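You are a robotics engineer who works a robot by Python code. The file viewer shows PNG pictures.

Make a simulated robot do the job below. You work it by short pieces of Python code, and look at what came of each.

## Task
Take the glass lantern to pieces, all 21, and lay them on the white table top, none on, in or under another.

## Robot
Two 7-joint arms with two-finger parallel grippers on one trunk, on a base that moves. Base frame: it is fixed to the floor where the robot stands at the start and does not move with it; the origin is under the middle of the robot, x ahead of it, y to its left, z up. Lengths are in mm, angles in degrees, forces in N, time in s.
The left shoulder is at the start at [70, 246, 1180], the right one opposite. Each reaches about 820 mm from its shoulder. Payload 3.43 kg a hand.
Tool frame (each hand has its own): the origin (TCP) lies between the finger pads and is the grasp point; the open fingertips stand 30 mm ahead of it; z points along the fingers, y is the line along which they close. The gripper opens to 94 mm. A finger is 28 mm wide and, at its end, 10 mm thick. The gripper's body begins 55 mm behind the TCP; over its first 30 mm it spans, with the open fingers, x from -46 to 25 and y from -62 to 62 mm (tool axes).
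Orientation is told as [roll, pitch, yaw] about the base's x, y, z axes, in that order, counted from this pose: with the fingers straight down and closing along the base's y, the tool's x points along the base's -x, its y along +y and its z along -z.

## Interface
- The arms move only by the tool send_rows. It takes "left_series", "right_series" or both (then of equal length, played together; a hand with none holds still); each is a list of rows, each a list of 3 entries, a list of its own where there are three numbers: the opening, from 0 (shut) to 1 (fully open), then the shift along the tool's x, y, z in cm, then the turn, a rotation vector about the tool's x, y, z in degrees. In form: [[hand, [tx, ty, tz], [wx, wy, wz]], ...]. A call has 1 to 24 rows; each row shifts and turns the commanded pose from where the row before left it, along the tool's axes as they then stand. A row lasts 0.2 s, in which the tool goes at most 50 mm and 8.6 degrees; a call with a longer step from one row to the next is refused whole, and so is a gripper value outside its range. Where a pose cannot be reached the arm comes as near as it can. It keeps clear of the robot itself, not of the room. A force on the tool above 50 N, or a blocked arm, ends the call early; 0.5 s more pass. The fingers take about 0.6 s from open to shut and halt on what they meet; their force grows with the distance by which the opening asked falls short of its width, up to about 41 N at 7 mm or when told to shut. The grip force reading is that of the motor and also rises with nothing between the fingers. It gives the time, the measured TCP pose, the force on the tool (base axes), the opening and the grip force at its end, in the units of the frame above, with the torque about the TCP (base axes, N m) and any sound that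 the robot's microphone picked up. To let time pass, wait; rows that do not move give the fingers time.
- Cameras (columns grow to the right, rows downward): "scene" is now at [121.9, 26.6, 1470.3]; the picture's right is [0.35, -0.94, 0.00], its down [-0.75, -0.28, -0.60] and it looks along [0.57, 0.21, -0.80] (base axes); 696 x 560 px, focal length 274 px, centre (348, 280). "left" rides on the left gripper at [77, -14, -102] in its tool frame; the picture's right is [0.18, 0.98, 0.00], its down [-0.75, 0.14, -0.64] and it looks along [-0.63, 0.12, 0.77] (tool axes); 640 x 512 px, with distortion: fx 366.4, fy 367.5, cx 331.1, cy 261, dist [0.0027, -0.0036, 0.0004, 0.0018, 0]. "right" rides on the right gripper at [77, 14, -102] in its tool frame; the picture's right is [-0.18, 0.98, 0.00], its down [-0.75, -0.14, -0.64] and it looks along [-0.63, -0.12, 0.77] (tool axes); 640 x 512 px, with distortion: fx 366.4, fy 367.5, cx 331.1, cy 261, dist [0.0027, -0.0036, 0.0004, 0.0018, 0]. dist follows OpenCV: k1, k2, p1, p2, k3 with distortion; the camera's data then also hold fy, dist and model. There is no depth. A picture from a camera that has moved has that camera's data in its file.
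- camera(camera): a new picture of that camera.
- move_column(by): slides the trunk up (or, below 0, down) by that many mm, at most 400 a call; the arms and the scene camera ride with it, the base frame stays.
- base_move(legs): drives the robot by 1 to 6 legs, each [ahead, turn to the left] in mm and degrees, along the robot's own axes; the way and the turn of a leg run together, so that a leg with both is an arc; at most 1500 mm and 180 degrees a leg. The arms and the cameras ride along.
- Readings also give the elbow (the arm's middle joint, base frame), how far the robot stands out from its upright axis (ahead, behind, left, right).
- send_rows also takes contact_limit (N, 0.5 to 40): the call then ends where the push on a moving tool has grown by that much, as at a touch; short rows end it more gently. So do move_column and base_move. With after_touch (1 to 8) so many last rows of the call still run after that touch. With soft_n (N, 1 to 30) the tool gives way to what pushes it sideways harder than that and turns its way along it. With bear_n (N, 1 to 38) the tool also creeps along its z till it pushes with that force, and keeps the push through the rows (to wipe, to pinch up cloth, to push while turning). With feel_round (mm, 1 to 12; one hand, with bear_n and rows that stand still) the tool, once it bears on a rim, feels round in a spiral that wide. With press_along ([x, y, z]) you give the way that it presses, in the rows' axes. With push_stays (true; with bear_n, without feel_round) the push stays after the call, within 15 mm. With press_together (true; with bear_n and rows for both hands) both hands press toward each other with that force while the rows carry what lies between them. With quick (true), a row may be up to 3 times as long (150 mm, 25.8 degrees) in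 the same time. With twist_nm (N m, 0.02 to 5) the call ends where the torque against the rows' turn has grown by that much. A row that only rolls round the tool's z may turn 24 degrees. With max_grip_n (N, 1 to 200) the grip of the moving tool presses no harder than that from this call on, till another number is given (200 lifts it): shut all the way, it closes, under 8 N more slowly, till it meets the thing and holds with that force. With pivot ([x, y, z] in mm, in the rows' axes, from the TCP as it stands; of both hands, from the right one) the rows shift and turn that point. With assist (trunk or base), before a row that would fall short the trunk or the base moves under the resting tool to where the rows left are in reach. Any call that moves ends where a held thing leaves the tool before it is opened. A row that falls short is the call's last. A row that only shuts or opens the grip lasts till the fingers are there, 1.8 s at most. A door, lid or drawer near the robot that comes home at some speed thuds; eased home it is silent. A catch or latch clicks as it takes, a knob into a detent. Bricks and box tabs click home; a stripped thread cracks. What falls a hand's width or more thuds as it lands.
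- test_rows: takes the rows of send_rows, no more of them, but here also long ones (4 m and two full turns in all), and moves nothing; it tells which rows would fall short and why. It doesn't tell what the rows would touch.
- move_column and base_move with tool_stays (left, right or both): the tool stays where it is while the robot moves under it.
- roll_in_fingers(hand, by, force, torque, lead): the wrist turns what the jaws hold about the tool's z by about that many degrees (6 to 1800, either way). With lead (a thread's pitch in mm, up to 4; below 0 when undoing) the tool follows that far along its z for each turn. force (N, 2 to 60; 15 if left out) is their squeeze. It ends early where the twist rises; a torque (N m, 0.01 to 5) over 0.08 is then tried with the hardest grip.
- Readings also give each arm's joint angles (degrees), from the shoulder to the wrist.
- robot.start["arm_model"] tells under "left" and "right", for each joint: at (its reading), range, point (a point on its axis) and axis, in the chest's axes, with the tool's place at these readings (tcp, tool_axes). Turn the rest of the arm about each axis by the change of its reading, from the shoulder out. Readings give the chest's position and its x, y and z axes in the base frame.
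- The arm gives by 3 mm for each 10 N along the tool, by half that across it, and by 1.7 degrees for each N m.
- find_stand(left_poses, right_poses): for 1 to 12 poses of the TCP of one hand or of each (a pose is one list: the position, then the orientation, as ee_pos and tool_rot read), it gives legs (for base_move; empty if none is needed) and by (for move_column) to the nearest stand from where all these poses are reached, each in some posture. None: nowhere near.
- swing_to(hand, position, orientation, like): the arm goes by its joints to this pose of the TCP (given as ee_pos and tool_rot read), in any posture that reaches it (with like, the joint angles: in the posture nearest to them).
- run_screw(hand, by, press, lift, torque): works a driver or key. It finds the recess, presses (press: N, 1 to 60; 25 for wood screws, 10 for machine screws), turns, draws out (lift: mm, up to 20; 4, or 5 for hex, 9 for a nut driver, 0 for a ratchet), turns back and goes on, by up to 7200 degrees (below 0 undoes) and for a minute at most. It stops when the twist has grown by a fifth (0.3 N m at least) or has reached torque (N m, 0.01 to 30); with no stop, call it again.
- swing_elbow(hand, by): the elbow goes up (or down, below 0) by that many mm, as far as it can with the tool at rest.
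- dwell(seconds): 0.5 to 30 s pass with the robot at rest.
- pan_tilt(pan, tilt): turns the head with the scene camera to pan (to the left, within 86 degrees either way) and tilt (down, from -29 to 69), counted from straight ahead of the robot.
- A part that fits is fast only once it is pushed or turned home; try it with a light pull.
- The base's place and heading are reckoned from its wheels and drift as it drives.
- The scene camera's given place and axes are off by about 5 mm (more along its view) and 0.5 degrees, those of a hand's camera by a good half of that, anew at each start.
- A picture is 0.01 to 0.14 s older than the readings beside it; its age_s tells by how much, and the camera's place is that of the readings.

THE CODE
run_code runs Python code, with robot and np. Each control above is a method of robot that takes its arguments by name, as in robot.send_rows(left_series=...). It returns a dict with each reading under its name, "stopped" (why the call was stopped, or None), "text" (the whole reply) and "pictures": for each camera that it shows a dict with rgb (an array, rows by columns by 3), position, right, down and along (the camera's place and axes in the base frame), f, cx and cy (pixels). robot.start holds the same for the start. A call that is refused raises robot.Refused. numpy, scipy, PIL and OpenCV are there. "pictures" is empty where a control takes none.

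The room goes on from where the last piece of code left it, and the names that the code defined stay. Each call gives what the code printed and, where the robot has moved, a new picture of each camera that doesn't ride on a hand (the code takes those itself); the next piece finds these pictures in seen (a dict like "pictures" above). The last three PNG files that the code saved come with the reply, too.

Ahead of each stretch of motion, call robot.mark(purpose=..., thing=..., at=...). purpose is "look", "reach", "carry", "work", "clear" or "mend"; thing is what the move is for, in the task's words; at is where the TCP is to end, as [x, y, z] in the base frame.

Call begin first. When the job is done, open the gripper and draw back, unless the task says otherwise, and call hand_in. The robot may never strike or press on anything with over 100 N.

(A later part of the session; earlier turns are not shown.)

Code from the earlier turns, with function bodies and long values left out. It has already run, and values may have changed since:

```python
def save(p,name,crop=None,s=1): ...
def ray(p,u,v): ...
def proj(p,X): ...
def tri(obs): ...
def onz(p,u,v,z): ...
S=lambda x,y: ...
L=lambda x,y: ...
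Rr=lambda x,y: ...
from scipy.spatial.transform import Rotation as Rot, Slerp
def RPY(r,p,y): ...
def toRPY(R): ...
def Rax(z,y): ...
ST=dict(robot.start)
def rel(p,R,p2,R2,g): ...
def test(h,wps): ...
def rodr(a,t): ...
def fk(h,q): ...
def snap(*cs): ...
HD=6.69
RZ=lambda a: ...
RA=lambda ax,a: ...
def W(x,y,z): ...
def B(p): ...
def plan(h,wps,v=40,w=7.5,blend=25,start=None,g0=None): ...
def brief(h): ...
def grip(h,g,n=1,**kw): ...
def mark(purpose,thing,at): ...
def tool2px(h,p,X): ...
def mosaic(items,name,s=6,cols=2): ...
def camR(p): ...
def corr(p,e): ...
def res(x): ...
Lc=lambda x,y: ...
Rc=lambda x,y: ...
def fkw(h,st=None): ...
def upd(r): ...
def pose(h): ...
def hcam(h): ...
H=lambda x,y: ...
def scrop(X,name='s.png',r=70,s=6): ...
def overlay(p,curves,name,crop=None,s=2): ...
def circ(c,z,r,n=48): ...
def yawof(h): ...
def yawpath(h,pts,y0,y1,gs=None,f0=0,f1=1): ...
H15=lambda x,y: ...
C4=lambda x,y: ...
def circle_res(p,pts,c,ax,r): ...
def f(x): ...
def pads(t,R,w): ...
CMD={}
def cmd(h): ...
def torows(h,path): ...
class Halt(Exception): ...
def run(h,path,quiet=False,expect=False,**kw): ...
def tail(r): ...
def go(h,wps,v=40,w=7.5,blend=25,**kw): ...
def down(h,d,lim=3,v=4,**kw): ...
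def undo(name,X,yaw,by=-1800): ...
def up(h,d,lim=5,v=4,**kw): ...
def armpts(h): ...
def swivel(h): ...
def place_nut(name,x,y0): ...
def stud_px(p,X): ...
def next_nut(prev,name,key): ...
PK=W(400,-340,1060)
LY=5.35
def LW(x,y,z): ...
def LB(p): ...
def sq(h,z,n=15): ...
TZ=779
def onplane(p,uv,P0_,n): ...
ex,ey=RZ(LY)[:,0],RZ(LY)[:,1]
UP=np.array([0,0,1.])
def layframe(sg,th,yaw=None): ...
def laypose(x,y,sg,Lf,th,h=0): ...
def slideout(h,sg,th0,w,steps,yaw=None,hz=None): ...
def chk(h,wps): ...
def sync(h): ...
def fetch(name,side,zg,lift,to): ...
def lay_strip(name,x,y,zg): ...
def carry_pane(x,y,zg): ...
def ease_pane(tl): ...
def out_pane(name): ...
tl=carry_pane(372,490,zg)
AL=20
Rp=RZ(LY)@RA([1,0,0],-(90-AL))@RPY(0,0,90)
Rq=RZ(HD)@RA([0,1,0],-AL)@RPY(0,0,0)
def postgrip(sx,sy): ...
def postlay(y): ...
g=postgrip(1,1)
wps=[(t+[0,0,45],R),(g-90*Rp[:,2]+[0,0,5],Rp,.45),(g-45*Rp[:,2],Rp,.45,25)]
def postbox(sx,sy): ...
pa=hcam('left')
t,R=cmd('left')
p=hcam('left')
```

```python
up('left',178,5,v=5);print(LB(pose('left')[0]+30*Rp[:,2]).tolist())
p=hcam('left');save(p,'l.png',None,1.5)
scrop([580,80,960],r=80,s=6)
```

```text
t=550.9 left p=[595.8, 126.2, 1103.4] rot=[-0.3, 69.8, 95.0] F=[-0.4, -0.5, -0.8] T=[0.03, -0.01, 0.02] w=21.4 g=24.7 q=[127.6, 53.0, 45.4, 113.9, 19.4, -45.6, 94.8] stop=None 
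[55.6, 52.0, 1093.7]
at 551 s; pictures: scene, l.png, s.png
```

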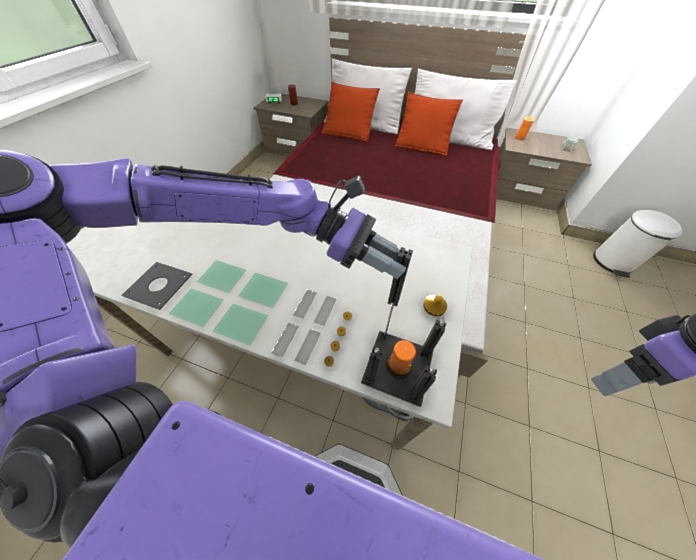

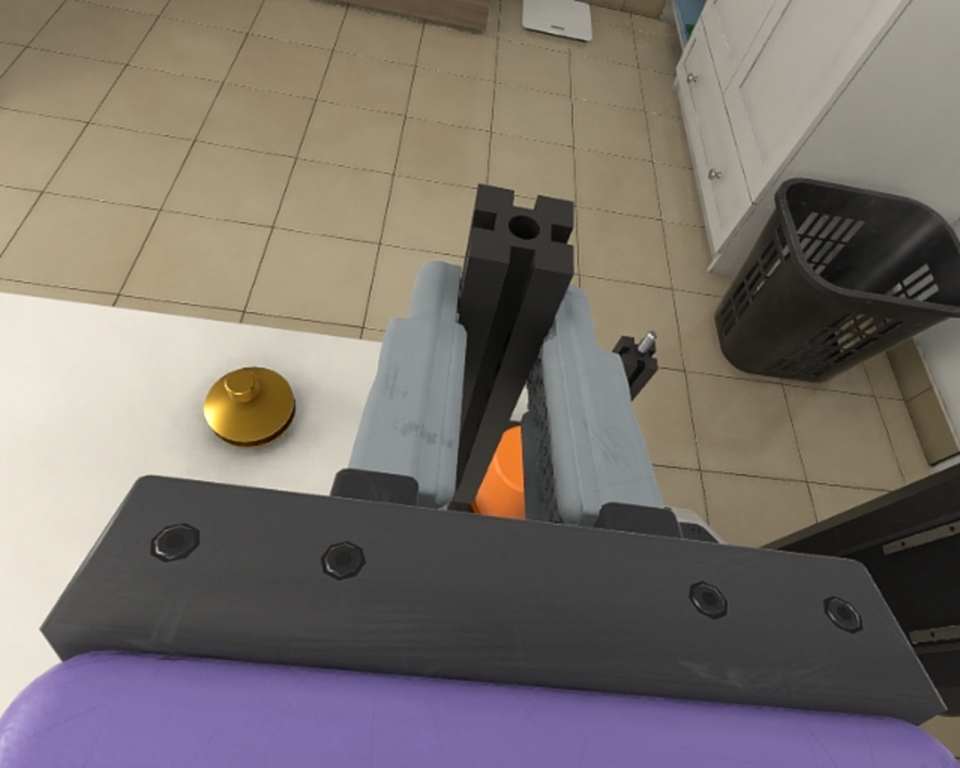

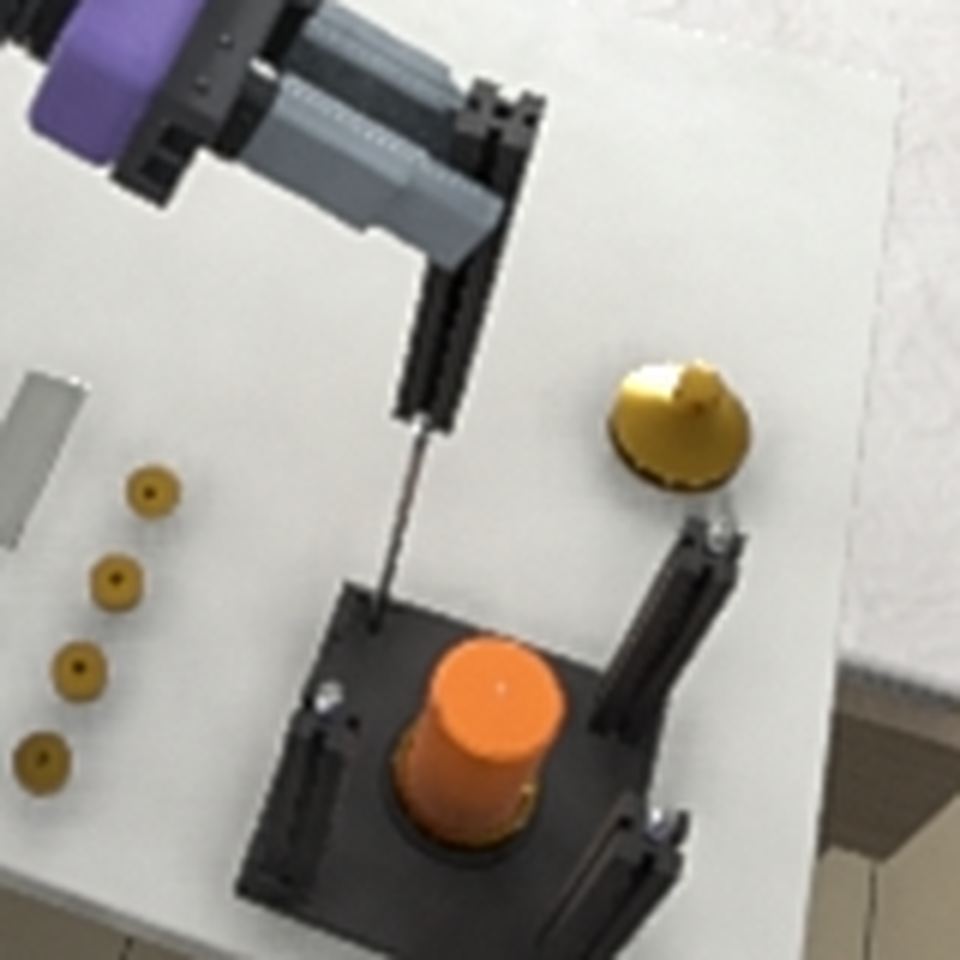

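```python
def lay_post(h,name,tl,Rl,via):
    t,R=cmd(h);mid=Rot.from_matrix([R,Rl]).mean([.85,.15]).as_matrix()
    wps=[(t+[0,0,14],R,None,20)]+via(t,R,mid)+[(tl+[0,0,10],Rl,None,30)]
    chk(h,wps);go(h,wps,w=8,blend=20);print(swivel(h),(pose(h)[0]-tl).round(1))
    down(h,18,3,v=3);print((pose(h)[0]-tl).round(1))
    t,R=cmd(h);mark('clear',name,t+[0,0,40])
    grip(h,.38)
    go(h,[(t+[0,0,40],R)],v=25,quiet=True)
    p=hcam(h);save(p,'l.png',None,1.5);return p
p=lay_post('left','far left post',postlay(440),Rq,lambda t,R,mid:[(t+[10,60,25],mid),(postlay(440)+[0,0,90],Rq)])
```

```text
t=555.4 left p=[727.0, 522.2, 822.8] rot=[-0.1, -19.8, 6.9] F=[0.3, 0.1, -0.7] T=[-0.02, 0.11, -0.02] w=21.4 g=24.7 q=[98.3, 45.7, 39.2, 62.8, -52.0, -40.6, 17.1] stop=None 
(42.2, array([ 383.,  480., 1185.])) [-0.   3.2  9.4]
t=556.9 left p=[727.0, 522.3, 815.5] rot=[-0.1, -20.2, 6.8] F=[-0.3, 0.5, 0.2] T=[0.02, 0.06, -0.01] w=21.4 g=24.7 q=[97.3, 45.2, 39.0, 62.4, -52.0, -39.0, 16.7] stop=stopped in row 5 (left hand): the force on the tool changed by as much as was asked; the commanded pose now lies on the row's line, as far along as the tool got 
[0.2 2.  1.8]
t=557.5 left p=[725.7, 519.8, 816.9] rot=[-0.1, -20.2, 6.8] F=[0.5, -0.2, 0.2] T=[0.0, -0.01, -0.02] w=35.7 g=0.0 q=[97.5, 45.1, 38.7, 62.7, -52.3, -38.8, 17.1] stop=None
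at 559 s; pictures: scene, l.png
```

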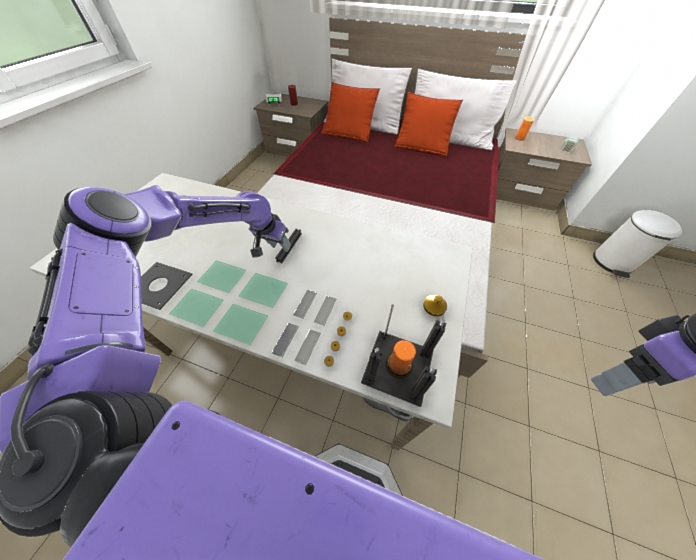

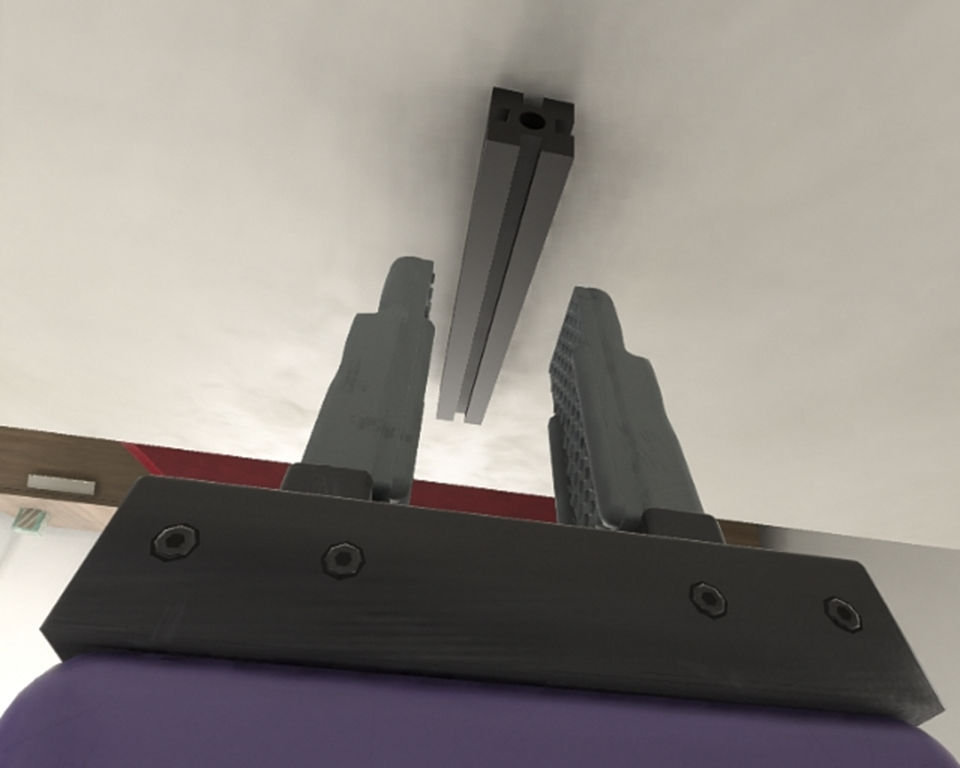

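```python
def take_post(h,name,g,Rg,wps0,to):
    mark('reach',name,g)
    wps=wps0+[(g-90*Rg[:,2]+[0,0,5],Rg,.45),(g-35*Rg[:,2],Rg,.45,25)]
    chk(h,wps+[(g,Rg),(g+[0,0,200],Rg)]);go(h,wps,w=8.3,quiet=True);sync(h)
    p=hcam(h);overlay(p,[postbox(1,1),postbox(1,-1),postbox(-1,-1),postbox(-1,1)],'a.png',None,1.5)
    go(h,[(g,Rg)],v=10,contact_limit=4,quiet=True);print(LB(pose(h)[0]+30*Rg[:,2]).tolist())
    grip(h,0,n=3,max_grip_n=30);F=np.array(ST[h+'_mean force']);print(F)
    if not 19<ST[h+'_width']<23.5: raise Halt('width')
    mark('carry',name,to)
    c,Rc_=cmd(h);e=np.array([F[0],F[1],0])*.25 if np.linalg.norm(F[:2])>.9 else np.zeros(3)
    run(h,[(c+e+[0,0,186*(i+1)/38],Rc_,0) for i in range(38)],contact_limit=5)
    print(LB(pose(h)[0]+30*Rg[:,2]).tolist())
t,R=cmd('left')
take_post('left','near left post',postgrip(-1,1),Rp,[(t+[0,0,20],R)],postlay(380))
scrop([560,60,960],r=80,s=6)
```

```text
[-54.5, 53.2, 907.3]
t=566.0 left p=[485.9, 116.3, 918.1] rot=[0.6, 70.3, 95.9] F=[0.2, -0.1, 0.7] T=[0.0, 0.0, 0.0] w=21.5 g=24.6 q=[97.1, 61.5, 44.5, 125.1, 13.6, -28.2, 58.6] stop=None
[ 0.05 -0.01  0.05]
t=574.5 left p=[486.5, 117.3, 1103.7] rot=[0.5, 70.2, 95.8] F=[0.0, -0.3, -1.2] T=[0.07, 0.04, -0.03] w=21.5 g=24.3 q=[146.3, 66.3, 29.9, 138.0, 10.2, -35.4, 96.3] stop=None 
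[-54.4, 53.6, 1093.8]
at 575 s; pictures: scene, a.png, s.png
```

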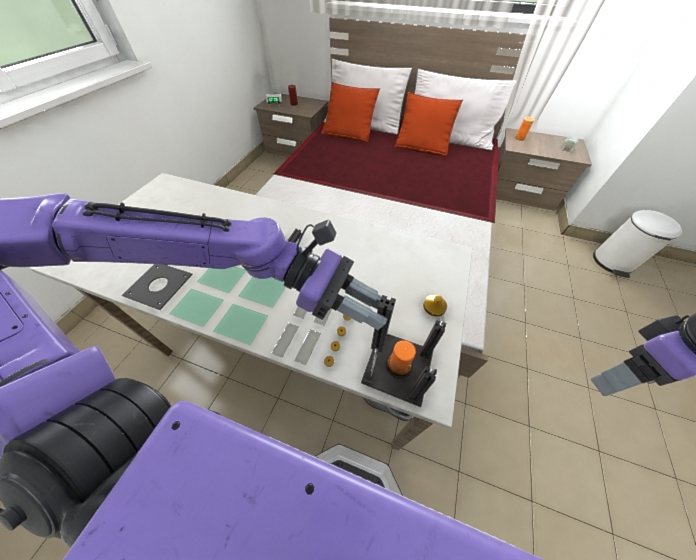

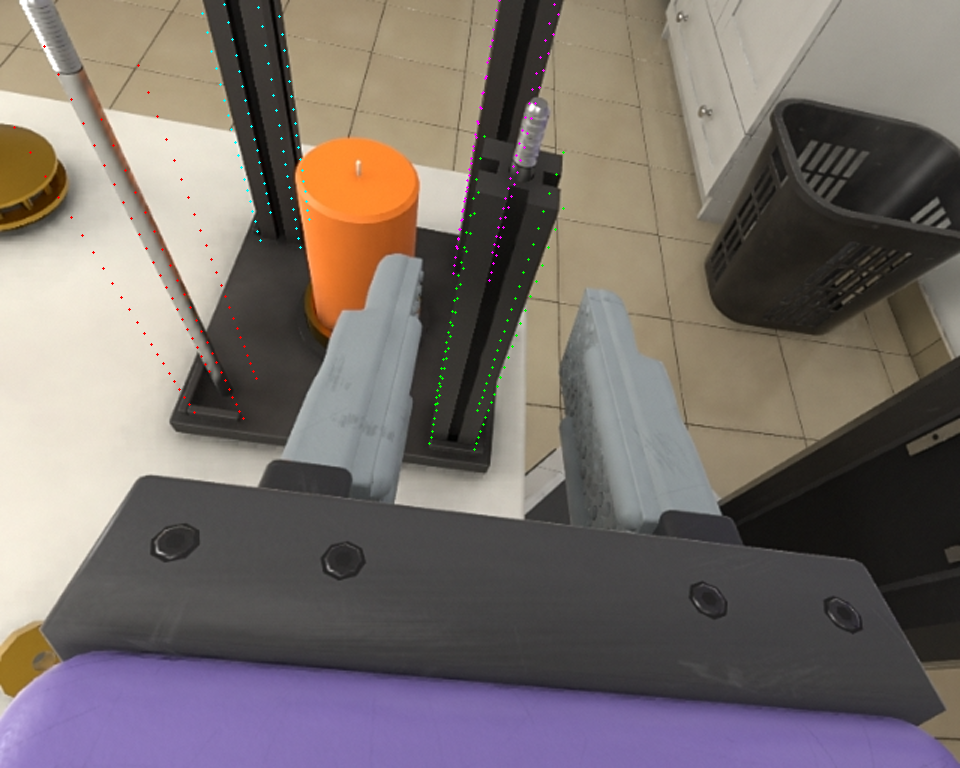

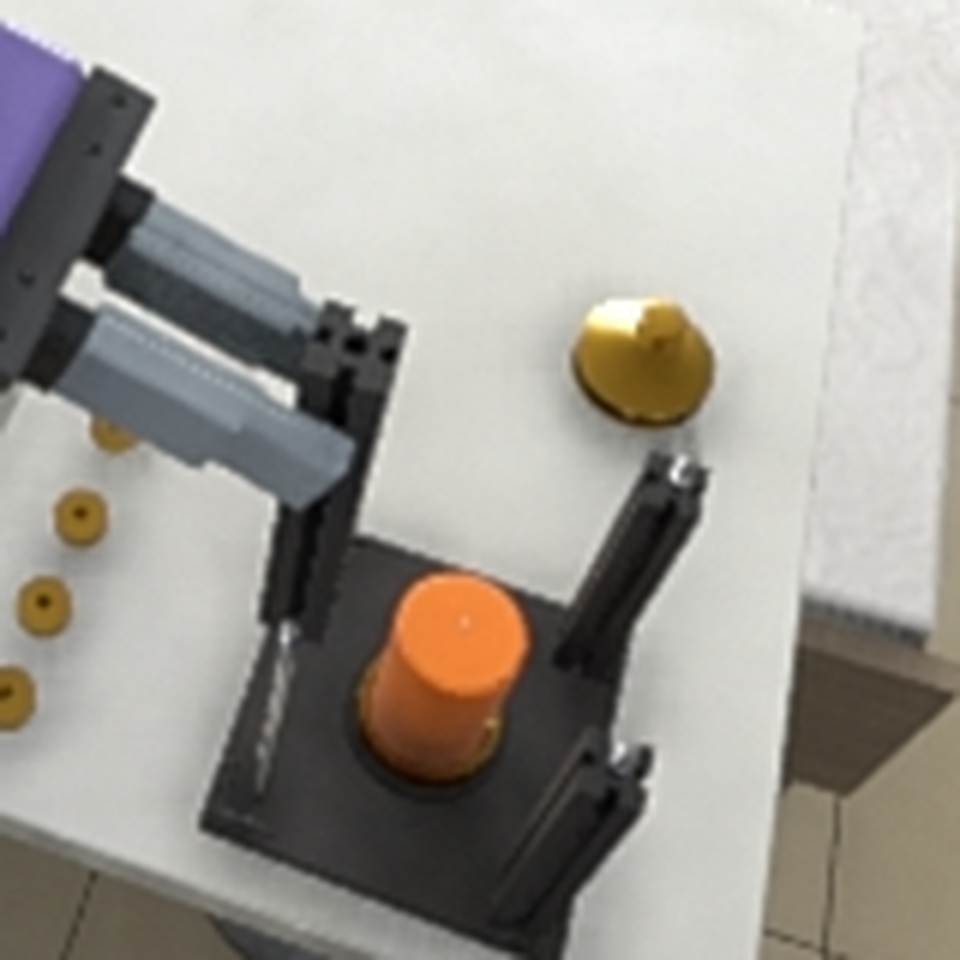

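```python
p=lay_post('left','near left post',postlay(380),Rq,lambda t,R,mid:[(t+[30,70,25],mid),(postlay(380)+[0,0,90],Rq)])
Rp2=RZ(LY)@RA([1,0,0],(90-AL))@RPY(0,0,-90);print(Rp2.round(2))
Rq2=RZ(HD+20)@RA([0,1,0],-AL)@RPY(0,0,0)
def postgrip2(sx): return LW(55*sx,-54.6+3.5,908)-30*Rp2[:,2]
def postlay2(x,y): return W(x,y,TZ+11-3.5)-30*Rq2[:,2]
for sx,xy in [(1,(631,70)),(-1,(650,15))]:
    g=postgrip2(sx);tl=postlay2(*xy)
    print(test('right',[(g-90*Rp2[:,2],Rp2),(g,Rp2),(g+[0,0,200],Rp2),(tl+[0,0,280],Rq2),(tl,Rq2)]))
    print('camera',B(tl+Rq2@[77,15,-102]),'wrist',B(tl+Rq2@[0,0,-190]))
print([B(LW(55*a,55*b,964)).tolist() for a in(1,-1) for b in (1,-1)])
```

```text
t=579.1 left p=[730.8, 459.3, 824.2] rot=[-0.1, -19.7, 6.9] F=[0.0, -0.7, -0.8] T=[-0.02, 0.06, -0.01] w=21.5 g=24.2 q=[103.5, 40.2, 32.7, 71.4, -57.8, -36.2, 30.2] stop=None 
(46.5, array([ 399.,  462., 1206.])) [-3.6  0.1  9.6]
t=580.6 left p=[733.0, 461.7, 816.9] rot=[-0.3, -19.9, 6.8] F=[0.9, -0.7, 0.1] T=[-0.01, -0.09, -0.03] w=21.5 g=24.3 q=[102.0, 39.6, 33.0, 70.0, -57.2, -35.4, 29.2] stop=stopped in row 5 (left hand): the force on the tool changed by as much as was asked; the commanded pose now lies on the row's line, as far along as the tool got 
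[-1.8  1.1  2.1]
t=581.1 left p=[732.4, 459.8, 816.9] rot=[-0.3, -19.9, 6.8] F=[-0.2, -0.1, -0.4] T=[0.01, 0.0, -0.03] w=35.6 g=0.0 q=[102.2, 39.5, 32.8, 70.3, -57.5, -35.2, 29.6] stop=None
[[-0.03  1.   -0.09]
 [ 0.34  0.09  0.94]
 [ 0.94  0.   -0.34]]
every row is in reach
camera [515.5  43.9 884.2] wrist [560.3  44.3 993.2]
every row is in reach
camera [534.5 -11.1 884.2] wrist [579.3 -10.7 993.2]
[[457.5, 39.0, 964.0], [454.9, -71.0, 964.0], [347.5, 41.5, 964.0], [344.9, -68.4, 964.0]]
at 582 s; pictures: scene, l.png
```

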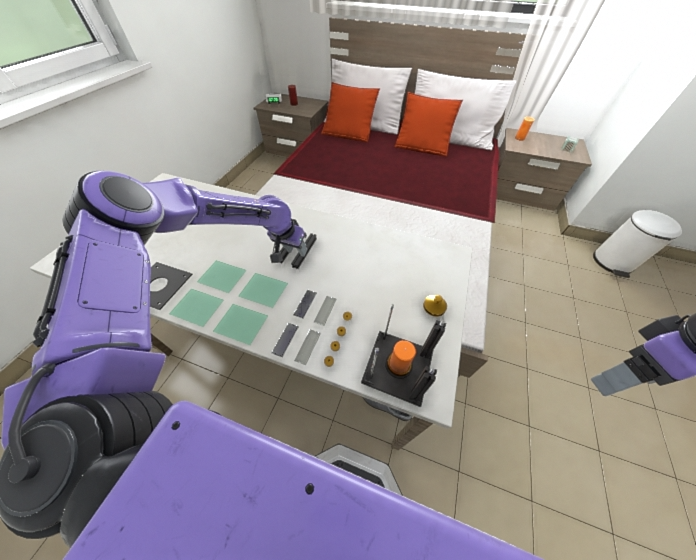

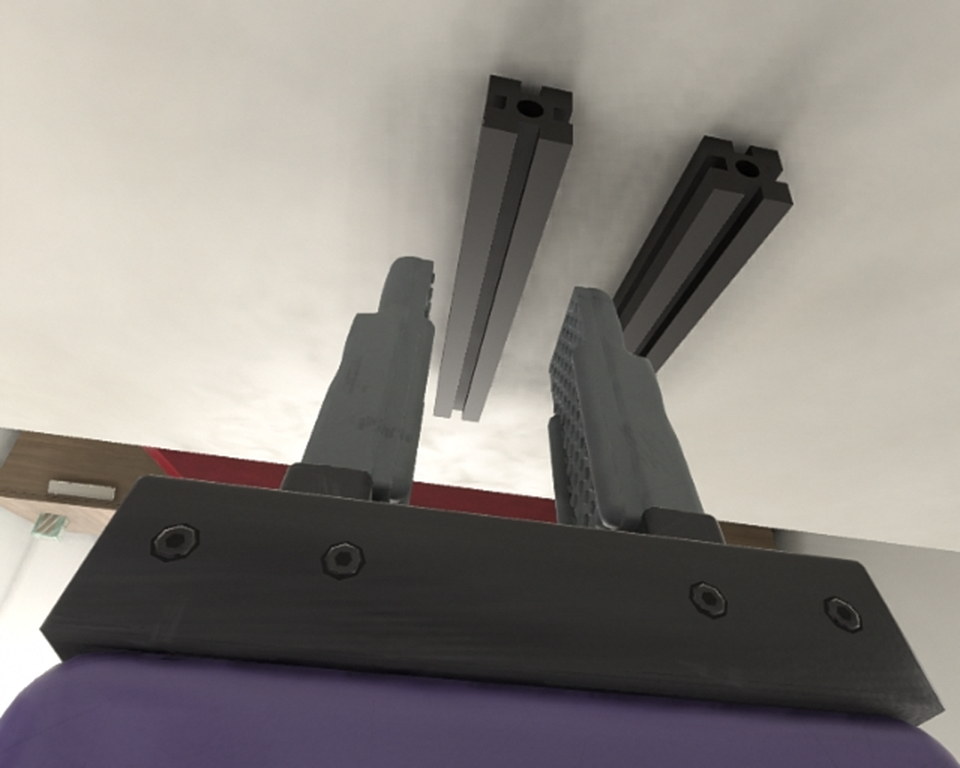

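```python
Rq2=RZ(HD+30)@RA([0,1,0],-AL)@RPY(0,0,0)
CMD['right']=None
take_post('right','far right post',postgrip2(1),Rp2,[],postlay2(631,72))
p=hcam('right');save(p,'r.png',None,1.5)
scrop([560,20,960],r=80,s=6)
```

```text
[54.1, -51.0, 908.6]
t=589.9 right p=[609.8, -32.5, 918.5] rot=[-0.2, 70.0, -84.9] F=[-0.2, 0.5, -0.4] T=[0.02, -0.03, 0.0] w=21.8 g=27.5 q=[101.0, 52.3, 43.7, 105.9, 26.1, -42.0, 63.4] stop=None
[-0.19  0.    0.35]
t=598.6 right p=[609.7, -33.1, 1104.7] rot=[-0.1, 69.8, -85.0] F=[0.3, 0.2, -1.7] T=[-0.03, 0.0, 0.0] w=21.8 g=27.7 q=[136.3, 56.6, 36.0, 116.7, 22.1, -47.0, 93.0] stop=None 
[54.7, -51.3, 1095.9]
at 599 s; pictures: scene, a.png, r.png, s.png
```

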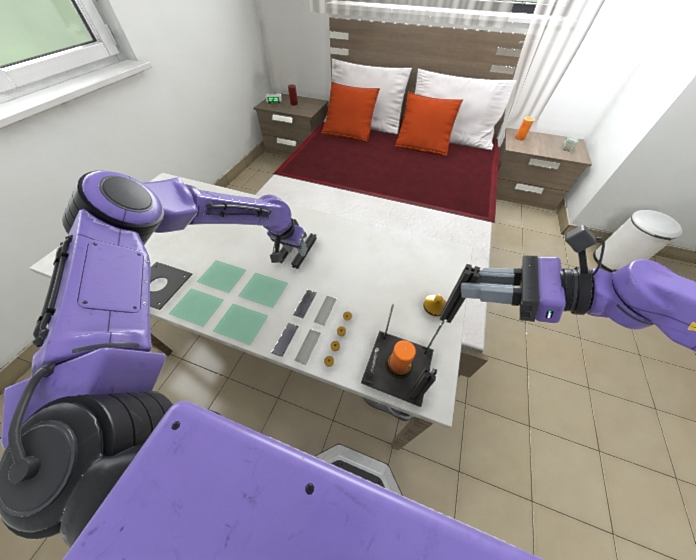

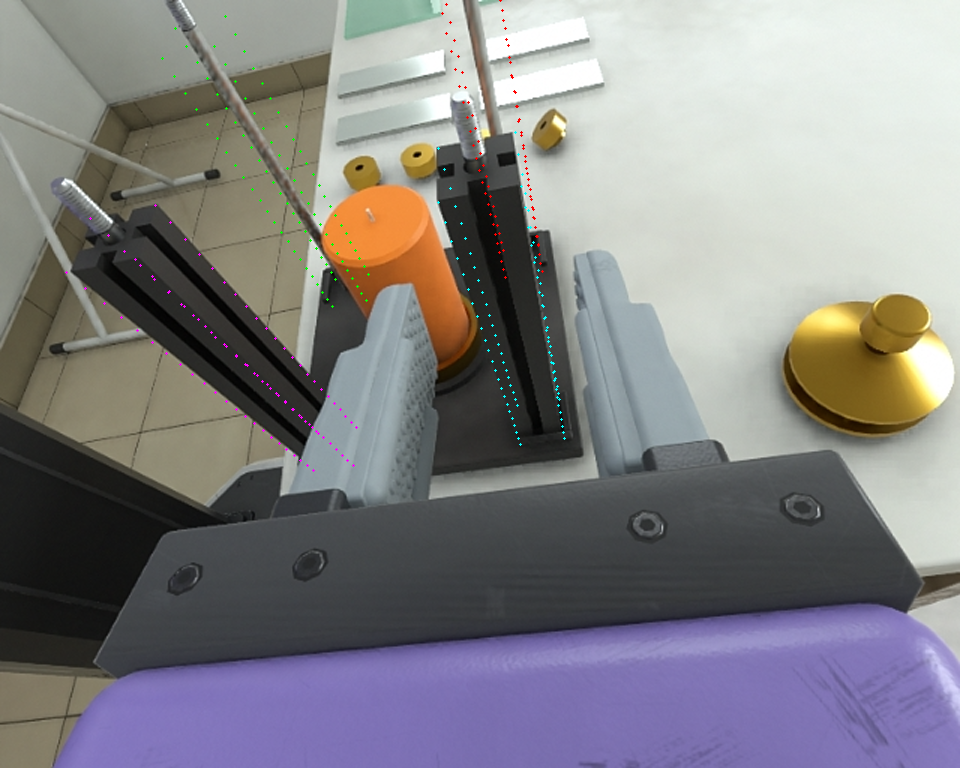

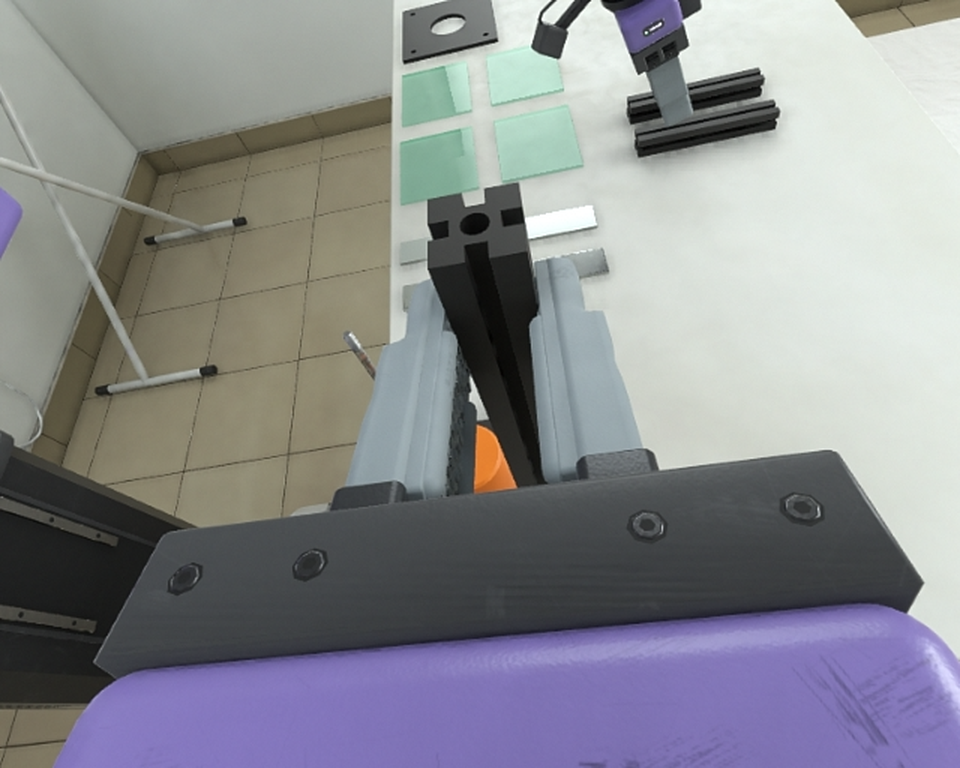

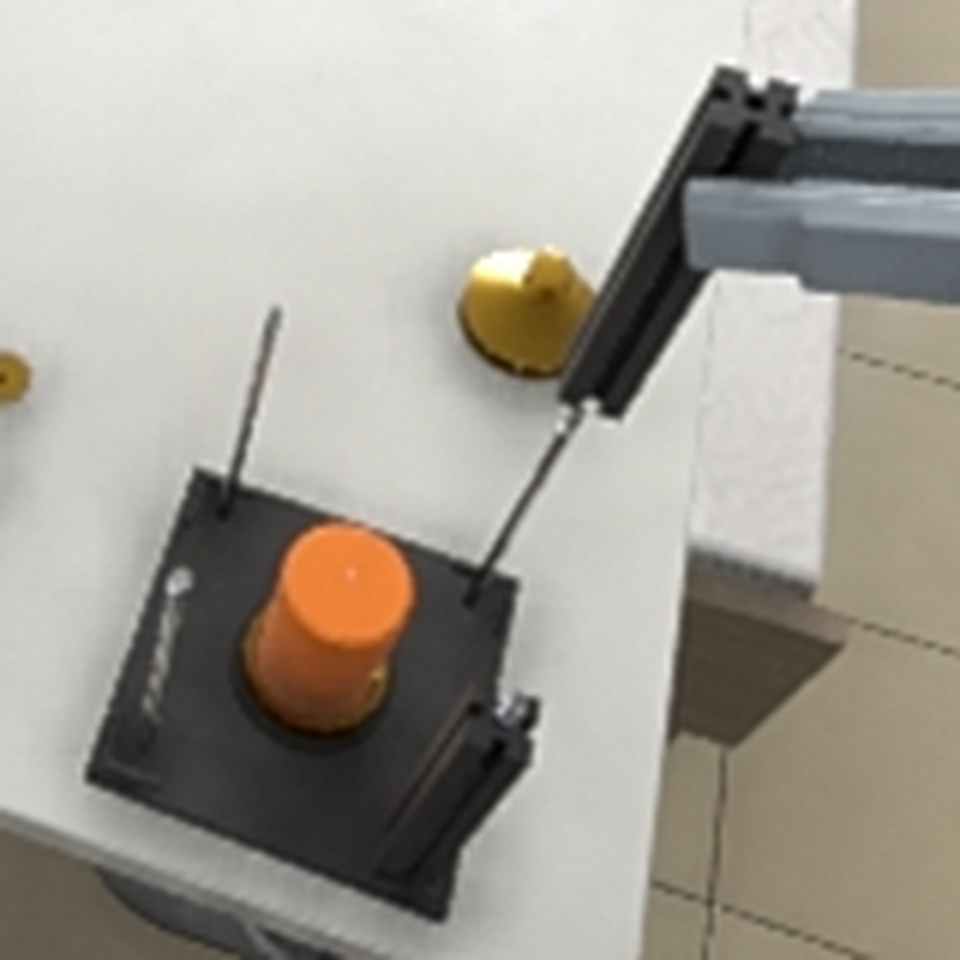

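```python
RODS=np.array([LW(55*a,55*b,0)[:2] for a in(1,-1) for b in(1,-1)])
def roddist(X):
    X=np.atleast_2d(X);d=np.linalg.norm(X[:,None,:2]-RODS[None],axis=2);return np.sqrt(d**2+np.maximum(X[:,2:3]-965,0)**2).min()-3
def box(xs,ys,zs): return np.array([[x,y,z] for x in np.linspace(*xs,6) for y in np.linspace(*ys,8) for z in np.linspace(*zs,4)])
def clear_of_rods(h,wps,extra=None):
    s=15 if h=='right' else -15
    parts=dict(cam=box((60,110),(s-20,s+20),(-140,-90)),body=box((-46,25),(-62,62),(-130,-55)),fing=box((-14,14),(-35,35),(-55,30)))
    if extra is not None: parts['load']=extra
    path=plan(h,wps,v=10,w=2,blend=20,start=cmd(h))
    return {k:round(min(roddist(q+v@Q.T) for q,Q,g in path)) for k,v in parts.items()}
POSTPTS=np.array([[0,0,30]+Rp2.T@(UP*z-3.5*ey) for z in np.linspace(-118,37,10)])
def carry_post2(tl):
    t,R=cmd('right');mid=Rot.from_matrix([R,Rq2]).mean([.8,.2]).as_matrix()
    wps=[(t+[0,0,16],R,None,20),(t+[55,15,30],mid),(tl+[0,0,235],Rq2),(tl+[0,0,55],Rq2,None,35)]
    c=clear_of_rods('right',wps+[(tl,Rq2)],POSTPTS);print(c);assert min(c.values())>8
    chk('right',wps+[(tl,Rq2)]);go('right',wps,w=8,blend=20)
    a=armpts('right');line=np.array([a[3]+(a[5]-a[3])*s-[0,0,28+28*s] for s in np.linspace(0,1,20)])
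    print(swivel('right'),'forearm axis to rods when down',roddist(line))
tl=postlay2(631,72);carry_post2(tl)
scrop([640,60,900],r=80,s=6)
```

```text
{'cam': 21, 'body': 86, 'fing': 121, 'load': 19}
t=604.7 right p=[758.6, 147.2, 870.6] rot=[-0.1, -20.0, 36.7] F=[-0.4, -0.8, -1.4] T=[-0.04, 0.11, 0.0] w=21.8 g=27.3 q=[102.4, -13.0, 36.6, 54.7, -37.7, -44.4, 33.6] stop=None 
(56.2, array([ 513., -113., 1212.])) forearm axis to rods when down 98.25050898143401
at 605 s; pictures: scene, s.png
```

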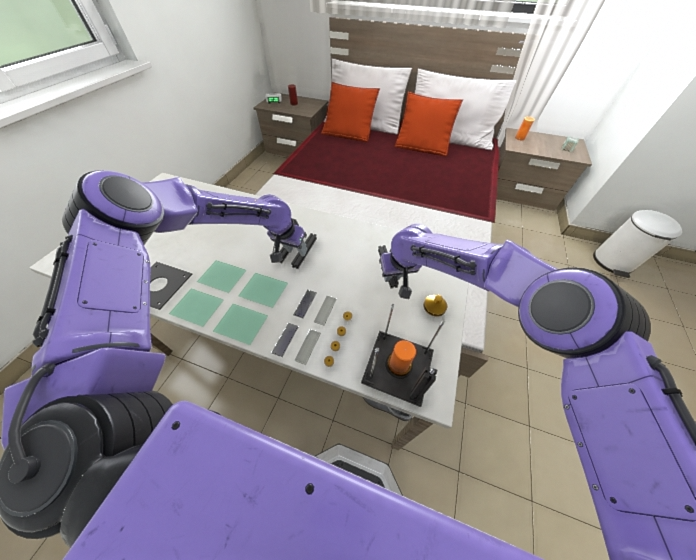

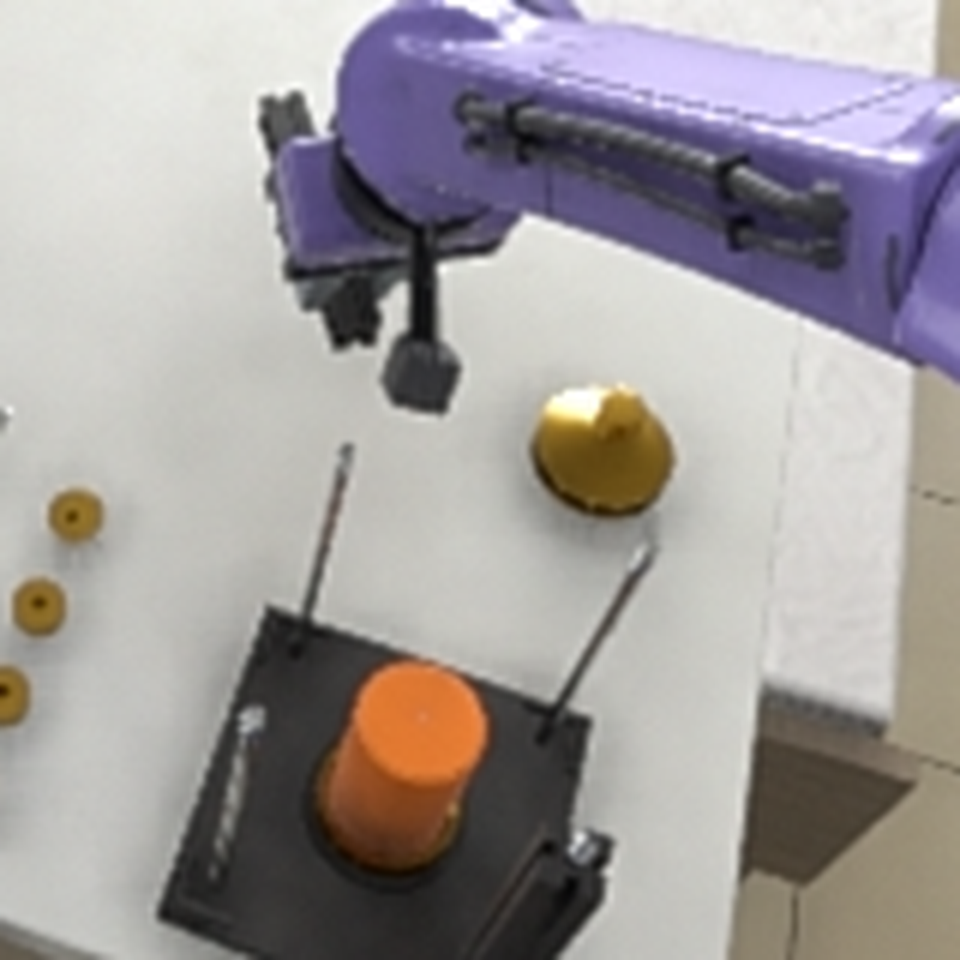

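```python
def set_post2(name,tl):
    go('right',[(tl+[0,0,10],Rq2)],v=25,quiet=True)
    down('right',18,3,v=3);print((pose('right')[0]-tl).round(1))
    t,R=cmd('right');mark('clear',name,t+[0,0,40])
    grip('right',.38)
    go('right',[(t+[0,0,40],R)],v=25,quiet=True)
    p=hcam('right');save(p,'b.png',None,1.5);return p
p=set_post2('far right post',tl)
t,R=cmd('right');g=postgrip2(-1);mid=Rot.from_matrix([R,Rp2]).mean([.5,.5]).as_matrix()
w0=[(t+[0,0,110],R),(W(540,-150,1015),mid)]
c=clear_of_rods('right',w0+[(g-90*Rp2[:,2]+[0,0,5],Rp2)]);print(c);assert min(c.values())>15
take_post('right','near right post',g,Rp2,w0,postlay2(658,23))
p=hcam('right');save(p,'r.png',None,1.5)
```

```text
t=607.4 right p=[758.8, 145.6, 816.1] rot=[0.0, -20.0, 36.7] F=[0.5, 0.1, -0.9] T=[-0.05, 0.06, -0.01] w=21.8 g=27.4 q=[93.9, -15.3, 33.6, 47.4, -38.7, -41.5, 31.1] stop=stopped in row 6 (right hand): the force on the tool changed by as much as was asked; the commanded pose now lies on the row's line, as far along as the tool got 
[ 0.7 -1.9  1.9]
t=607.9 right p=[759.2, 145.5, 816.5] rot=[0.0, -20.0, 36.7] F=[0.4, 0.1, 0.5] T=[0.0, 0.02, 0.0] w=35.4 g=0.1 q=[93.5, -15.5, 33.7, 46.7, -38.5, -41.9, 30.9] stop=None
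{'cam': 22, 'body': 86, 'fing': 51}
[-55.1, -51.3, 905.8]
t=617.7 right p=[500.7, -43.2, 916.2] rot=[-0.3, 70.2, -84.9] F=[-1.0, 0.6, -0.3] T=[-0.03, -0.01, 0.04] w=21.8 g=24.7 q=[105.7, 65.0, 34.2, 127.3, 19.3, -29.5, 52.6] stop=None
[-0.15  0.08  0.34]
t=626.4 right p=[498.6, -44.2, 1104.2] rot=[-0.3, 70.1, -84.9] F=[0.1, -0.1, -1.2] T=[-0.03, 0.02, -0.02] w=21.8 g=24.1 q=[165.3, 66.5, 10.1, 141.1, 15.6, -37.3, 91.7] stop=None 
[-57.8, -51.7, 1093.6]
at 626 s; pictures: scene, b.png, a.png, r.png
```

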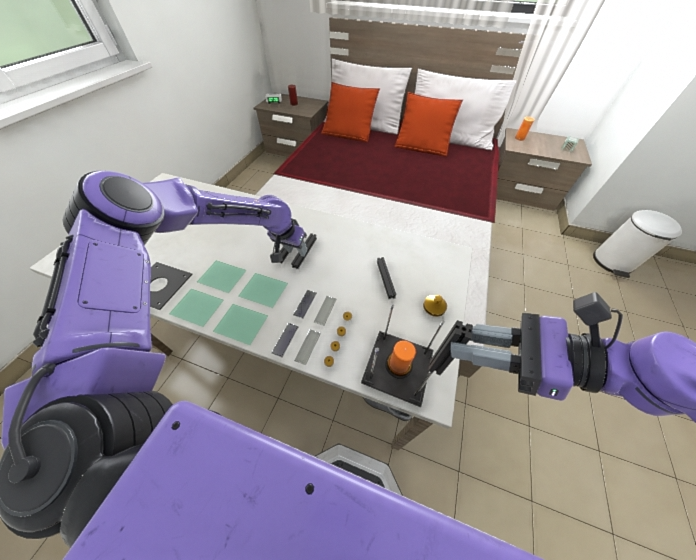

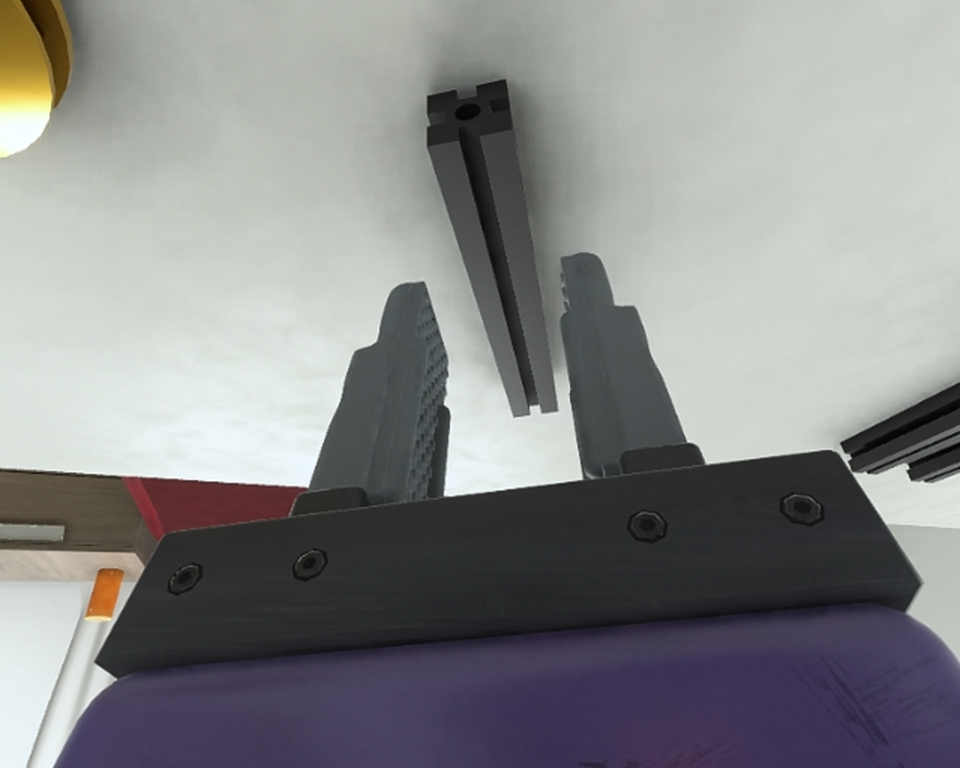

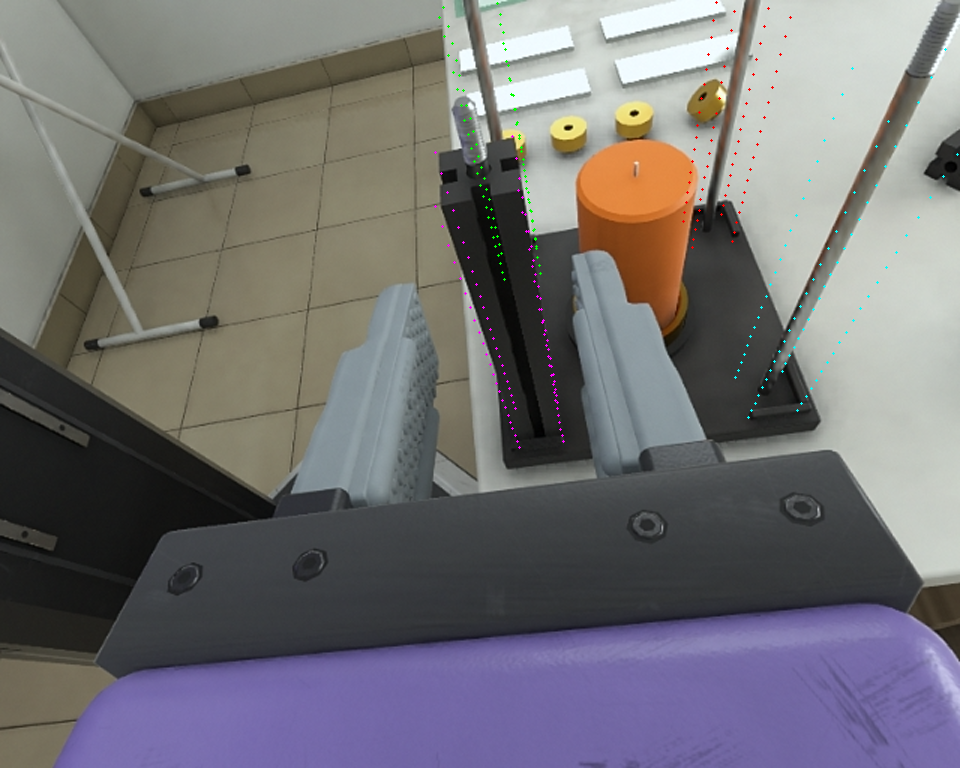

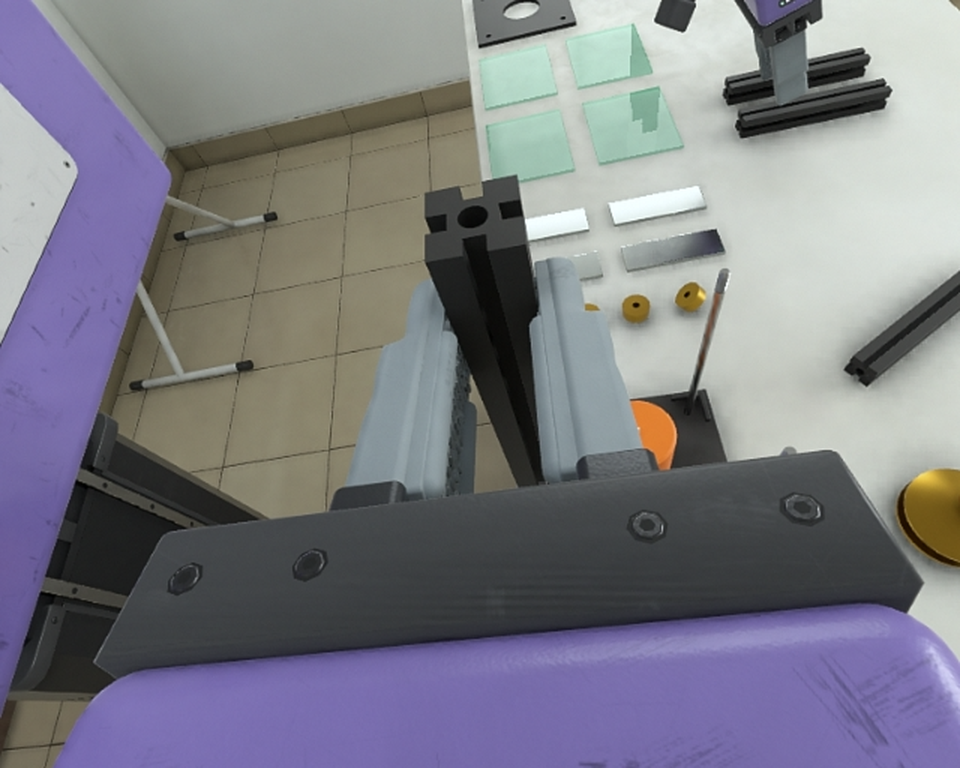

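```python
tl=postlay2(658,21)
t,R=cmd('right');mid=Rot.from_matrix([R,Rq2]).mean([.75,.25]).as_matrix()
wps=[(t+[0,0,18],R,None,20),(t+[100,25,45],mid),(tl+[0,0,235],Rq2),(tl+[0,0,40],Rq2,None,35)]
c=clear_of_rods('right',wps+[(tl,Rq2)],POSTPTS);print(c);assert min(c.values())>8
chk('right',wps+[(tl,Rq2)]);go('right',wps,w=8,blend=20);print(swivel('right'))
assert swivel('right')[0]>10
p=set_post2('near right post',tl)
t,R=cmd('right');PK=W(440,-330,1040)
mark('clear','near right post',PK)
wps=[(t+[0,0,110],R),(W(560,-140,1030),RPY(0,-8,38)),(PK,RPY(0,0,45),.9)]
c=clear_of_rods('right',wps);print(c);assert min(c.values())>15
chk('right',wps);go('right',wps)
p=hcam('right');P15=p;save(p,'r.png',None,1.5)
```

```text
{'cam': 57, 'body': 99, 'fing': 112, 'load': 18}
t=630.9 right p=[744.8, 71.0, 1075.0] rot=[17.3, -5.4, 13.1] F=[-0.8, -0.1, 0.8] T=[0.0, 0.0, 0.05] w=0.2 g=32.1 q=[125.2, 6.1, 44.6, 66.7, -6.4, -71.9, 45.9] stop=stopped in row 4 (right hand): the held thing left the tool; the commanded pose is now the measured one | heard: thud 
Traceback (most recent call last):
  File "code65", line 6, in <module>
    chk('right',wps+[(tl,Rq2)]);go('right',wps,w=8,blend=20);print(swivel('right'))
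                                ~~^^^^^^^^^^^^^^^^^^^^^^^^^^
  File "code26", line 26, in go
    def go(h,wps,v=40,w=7.5,blend=25,**kw): return run(h,plan(h,wps,v,w,blend,start=cmd(h)),**kw)
                                                   ~~~^^^^^^^^^^^^^^^^^^^^^^^^^^^^^^^^^^^^^^^^^^^
  File "code26", line 21, in run
    if r['stopped'] and not (expect and 'as much as was asked' in r['stopped']): raise Halt(r['stopped'])
                                                                                 ^^^^^^^^^^^^^^^^^^^^^^^^
Halt: stopped in row 4 (right hand): the held thing left the tool; the commanded pose is now the measured one
at 631 s; pictures: scene
```

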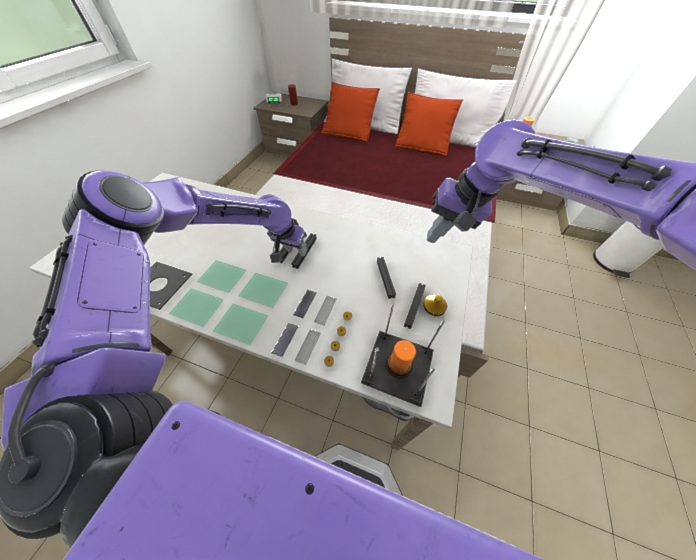

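```python
p=hcam('right');P15=p;save(p,'r.png',None,2)
SC3,c=scrop([680,60,800],r=70,s=7);print(c)
pl=hcam('left');save(pl,'l.png',None,1.2)
```

```text
(np.int64(342), np.int64(248), 7)
at 631 s; pictures: r.png, s.png, l.png
```

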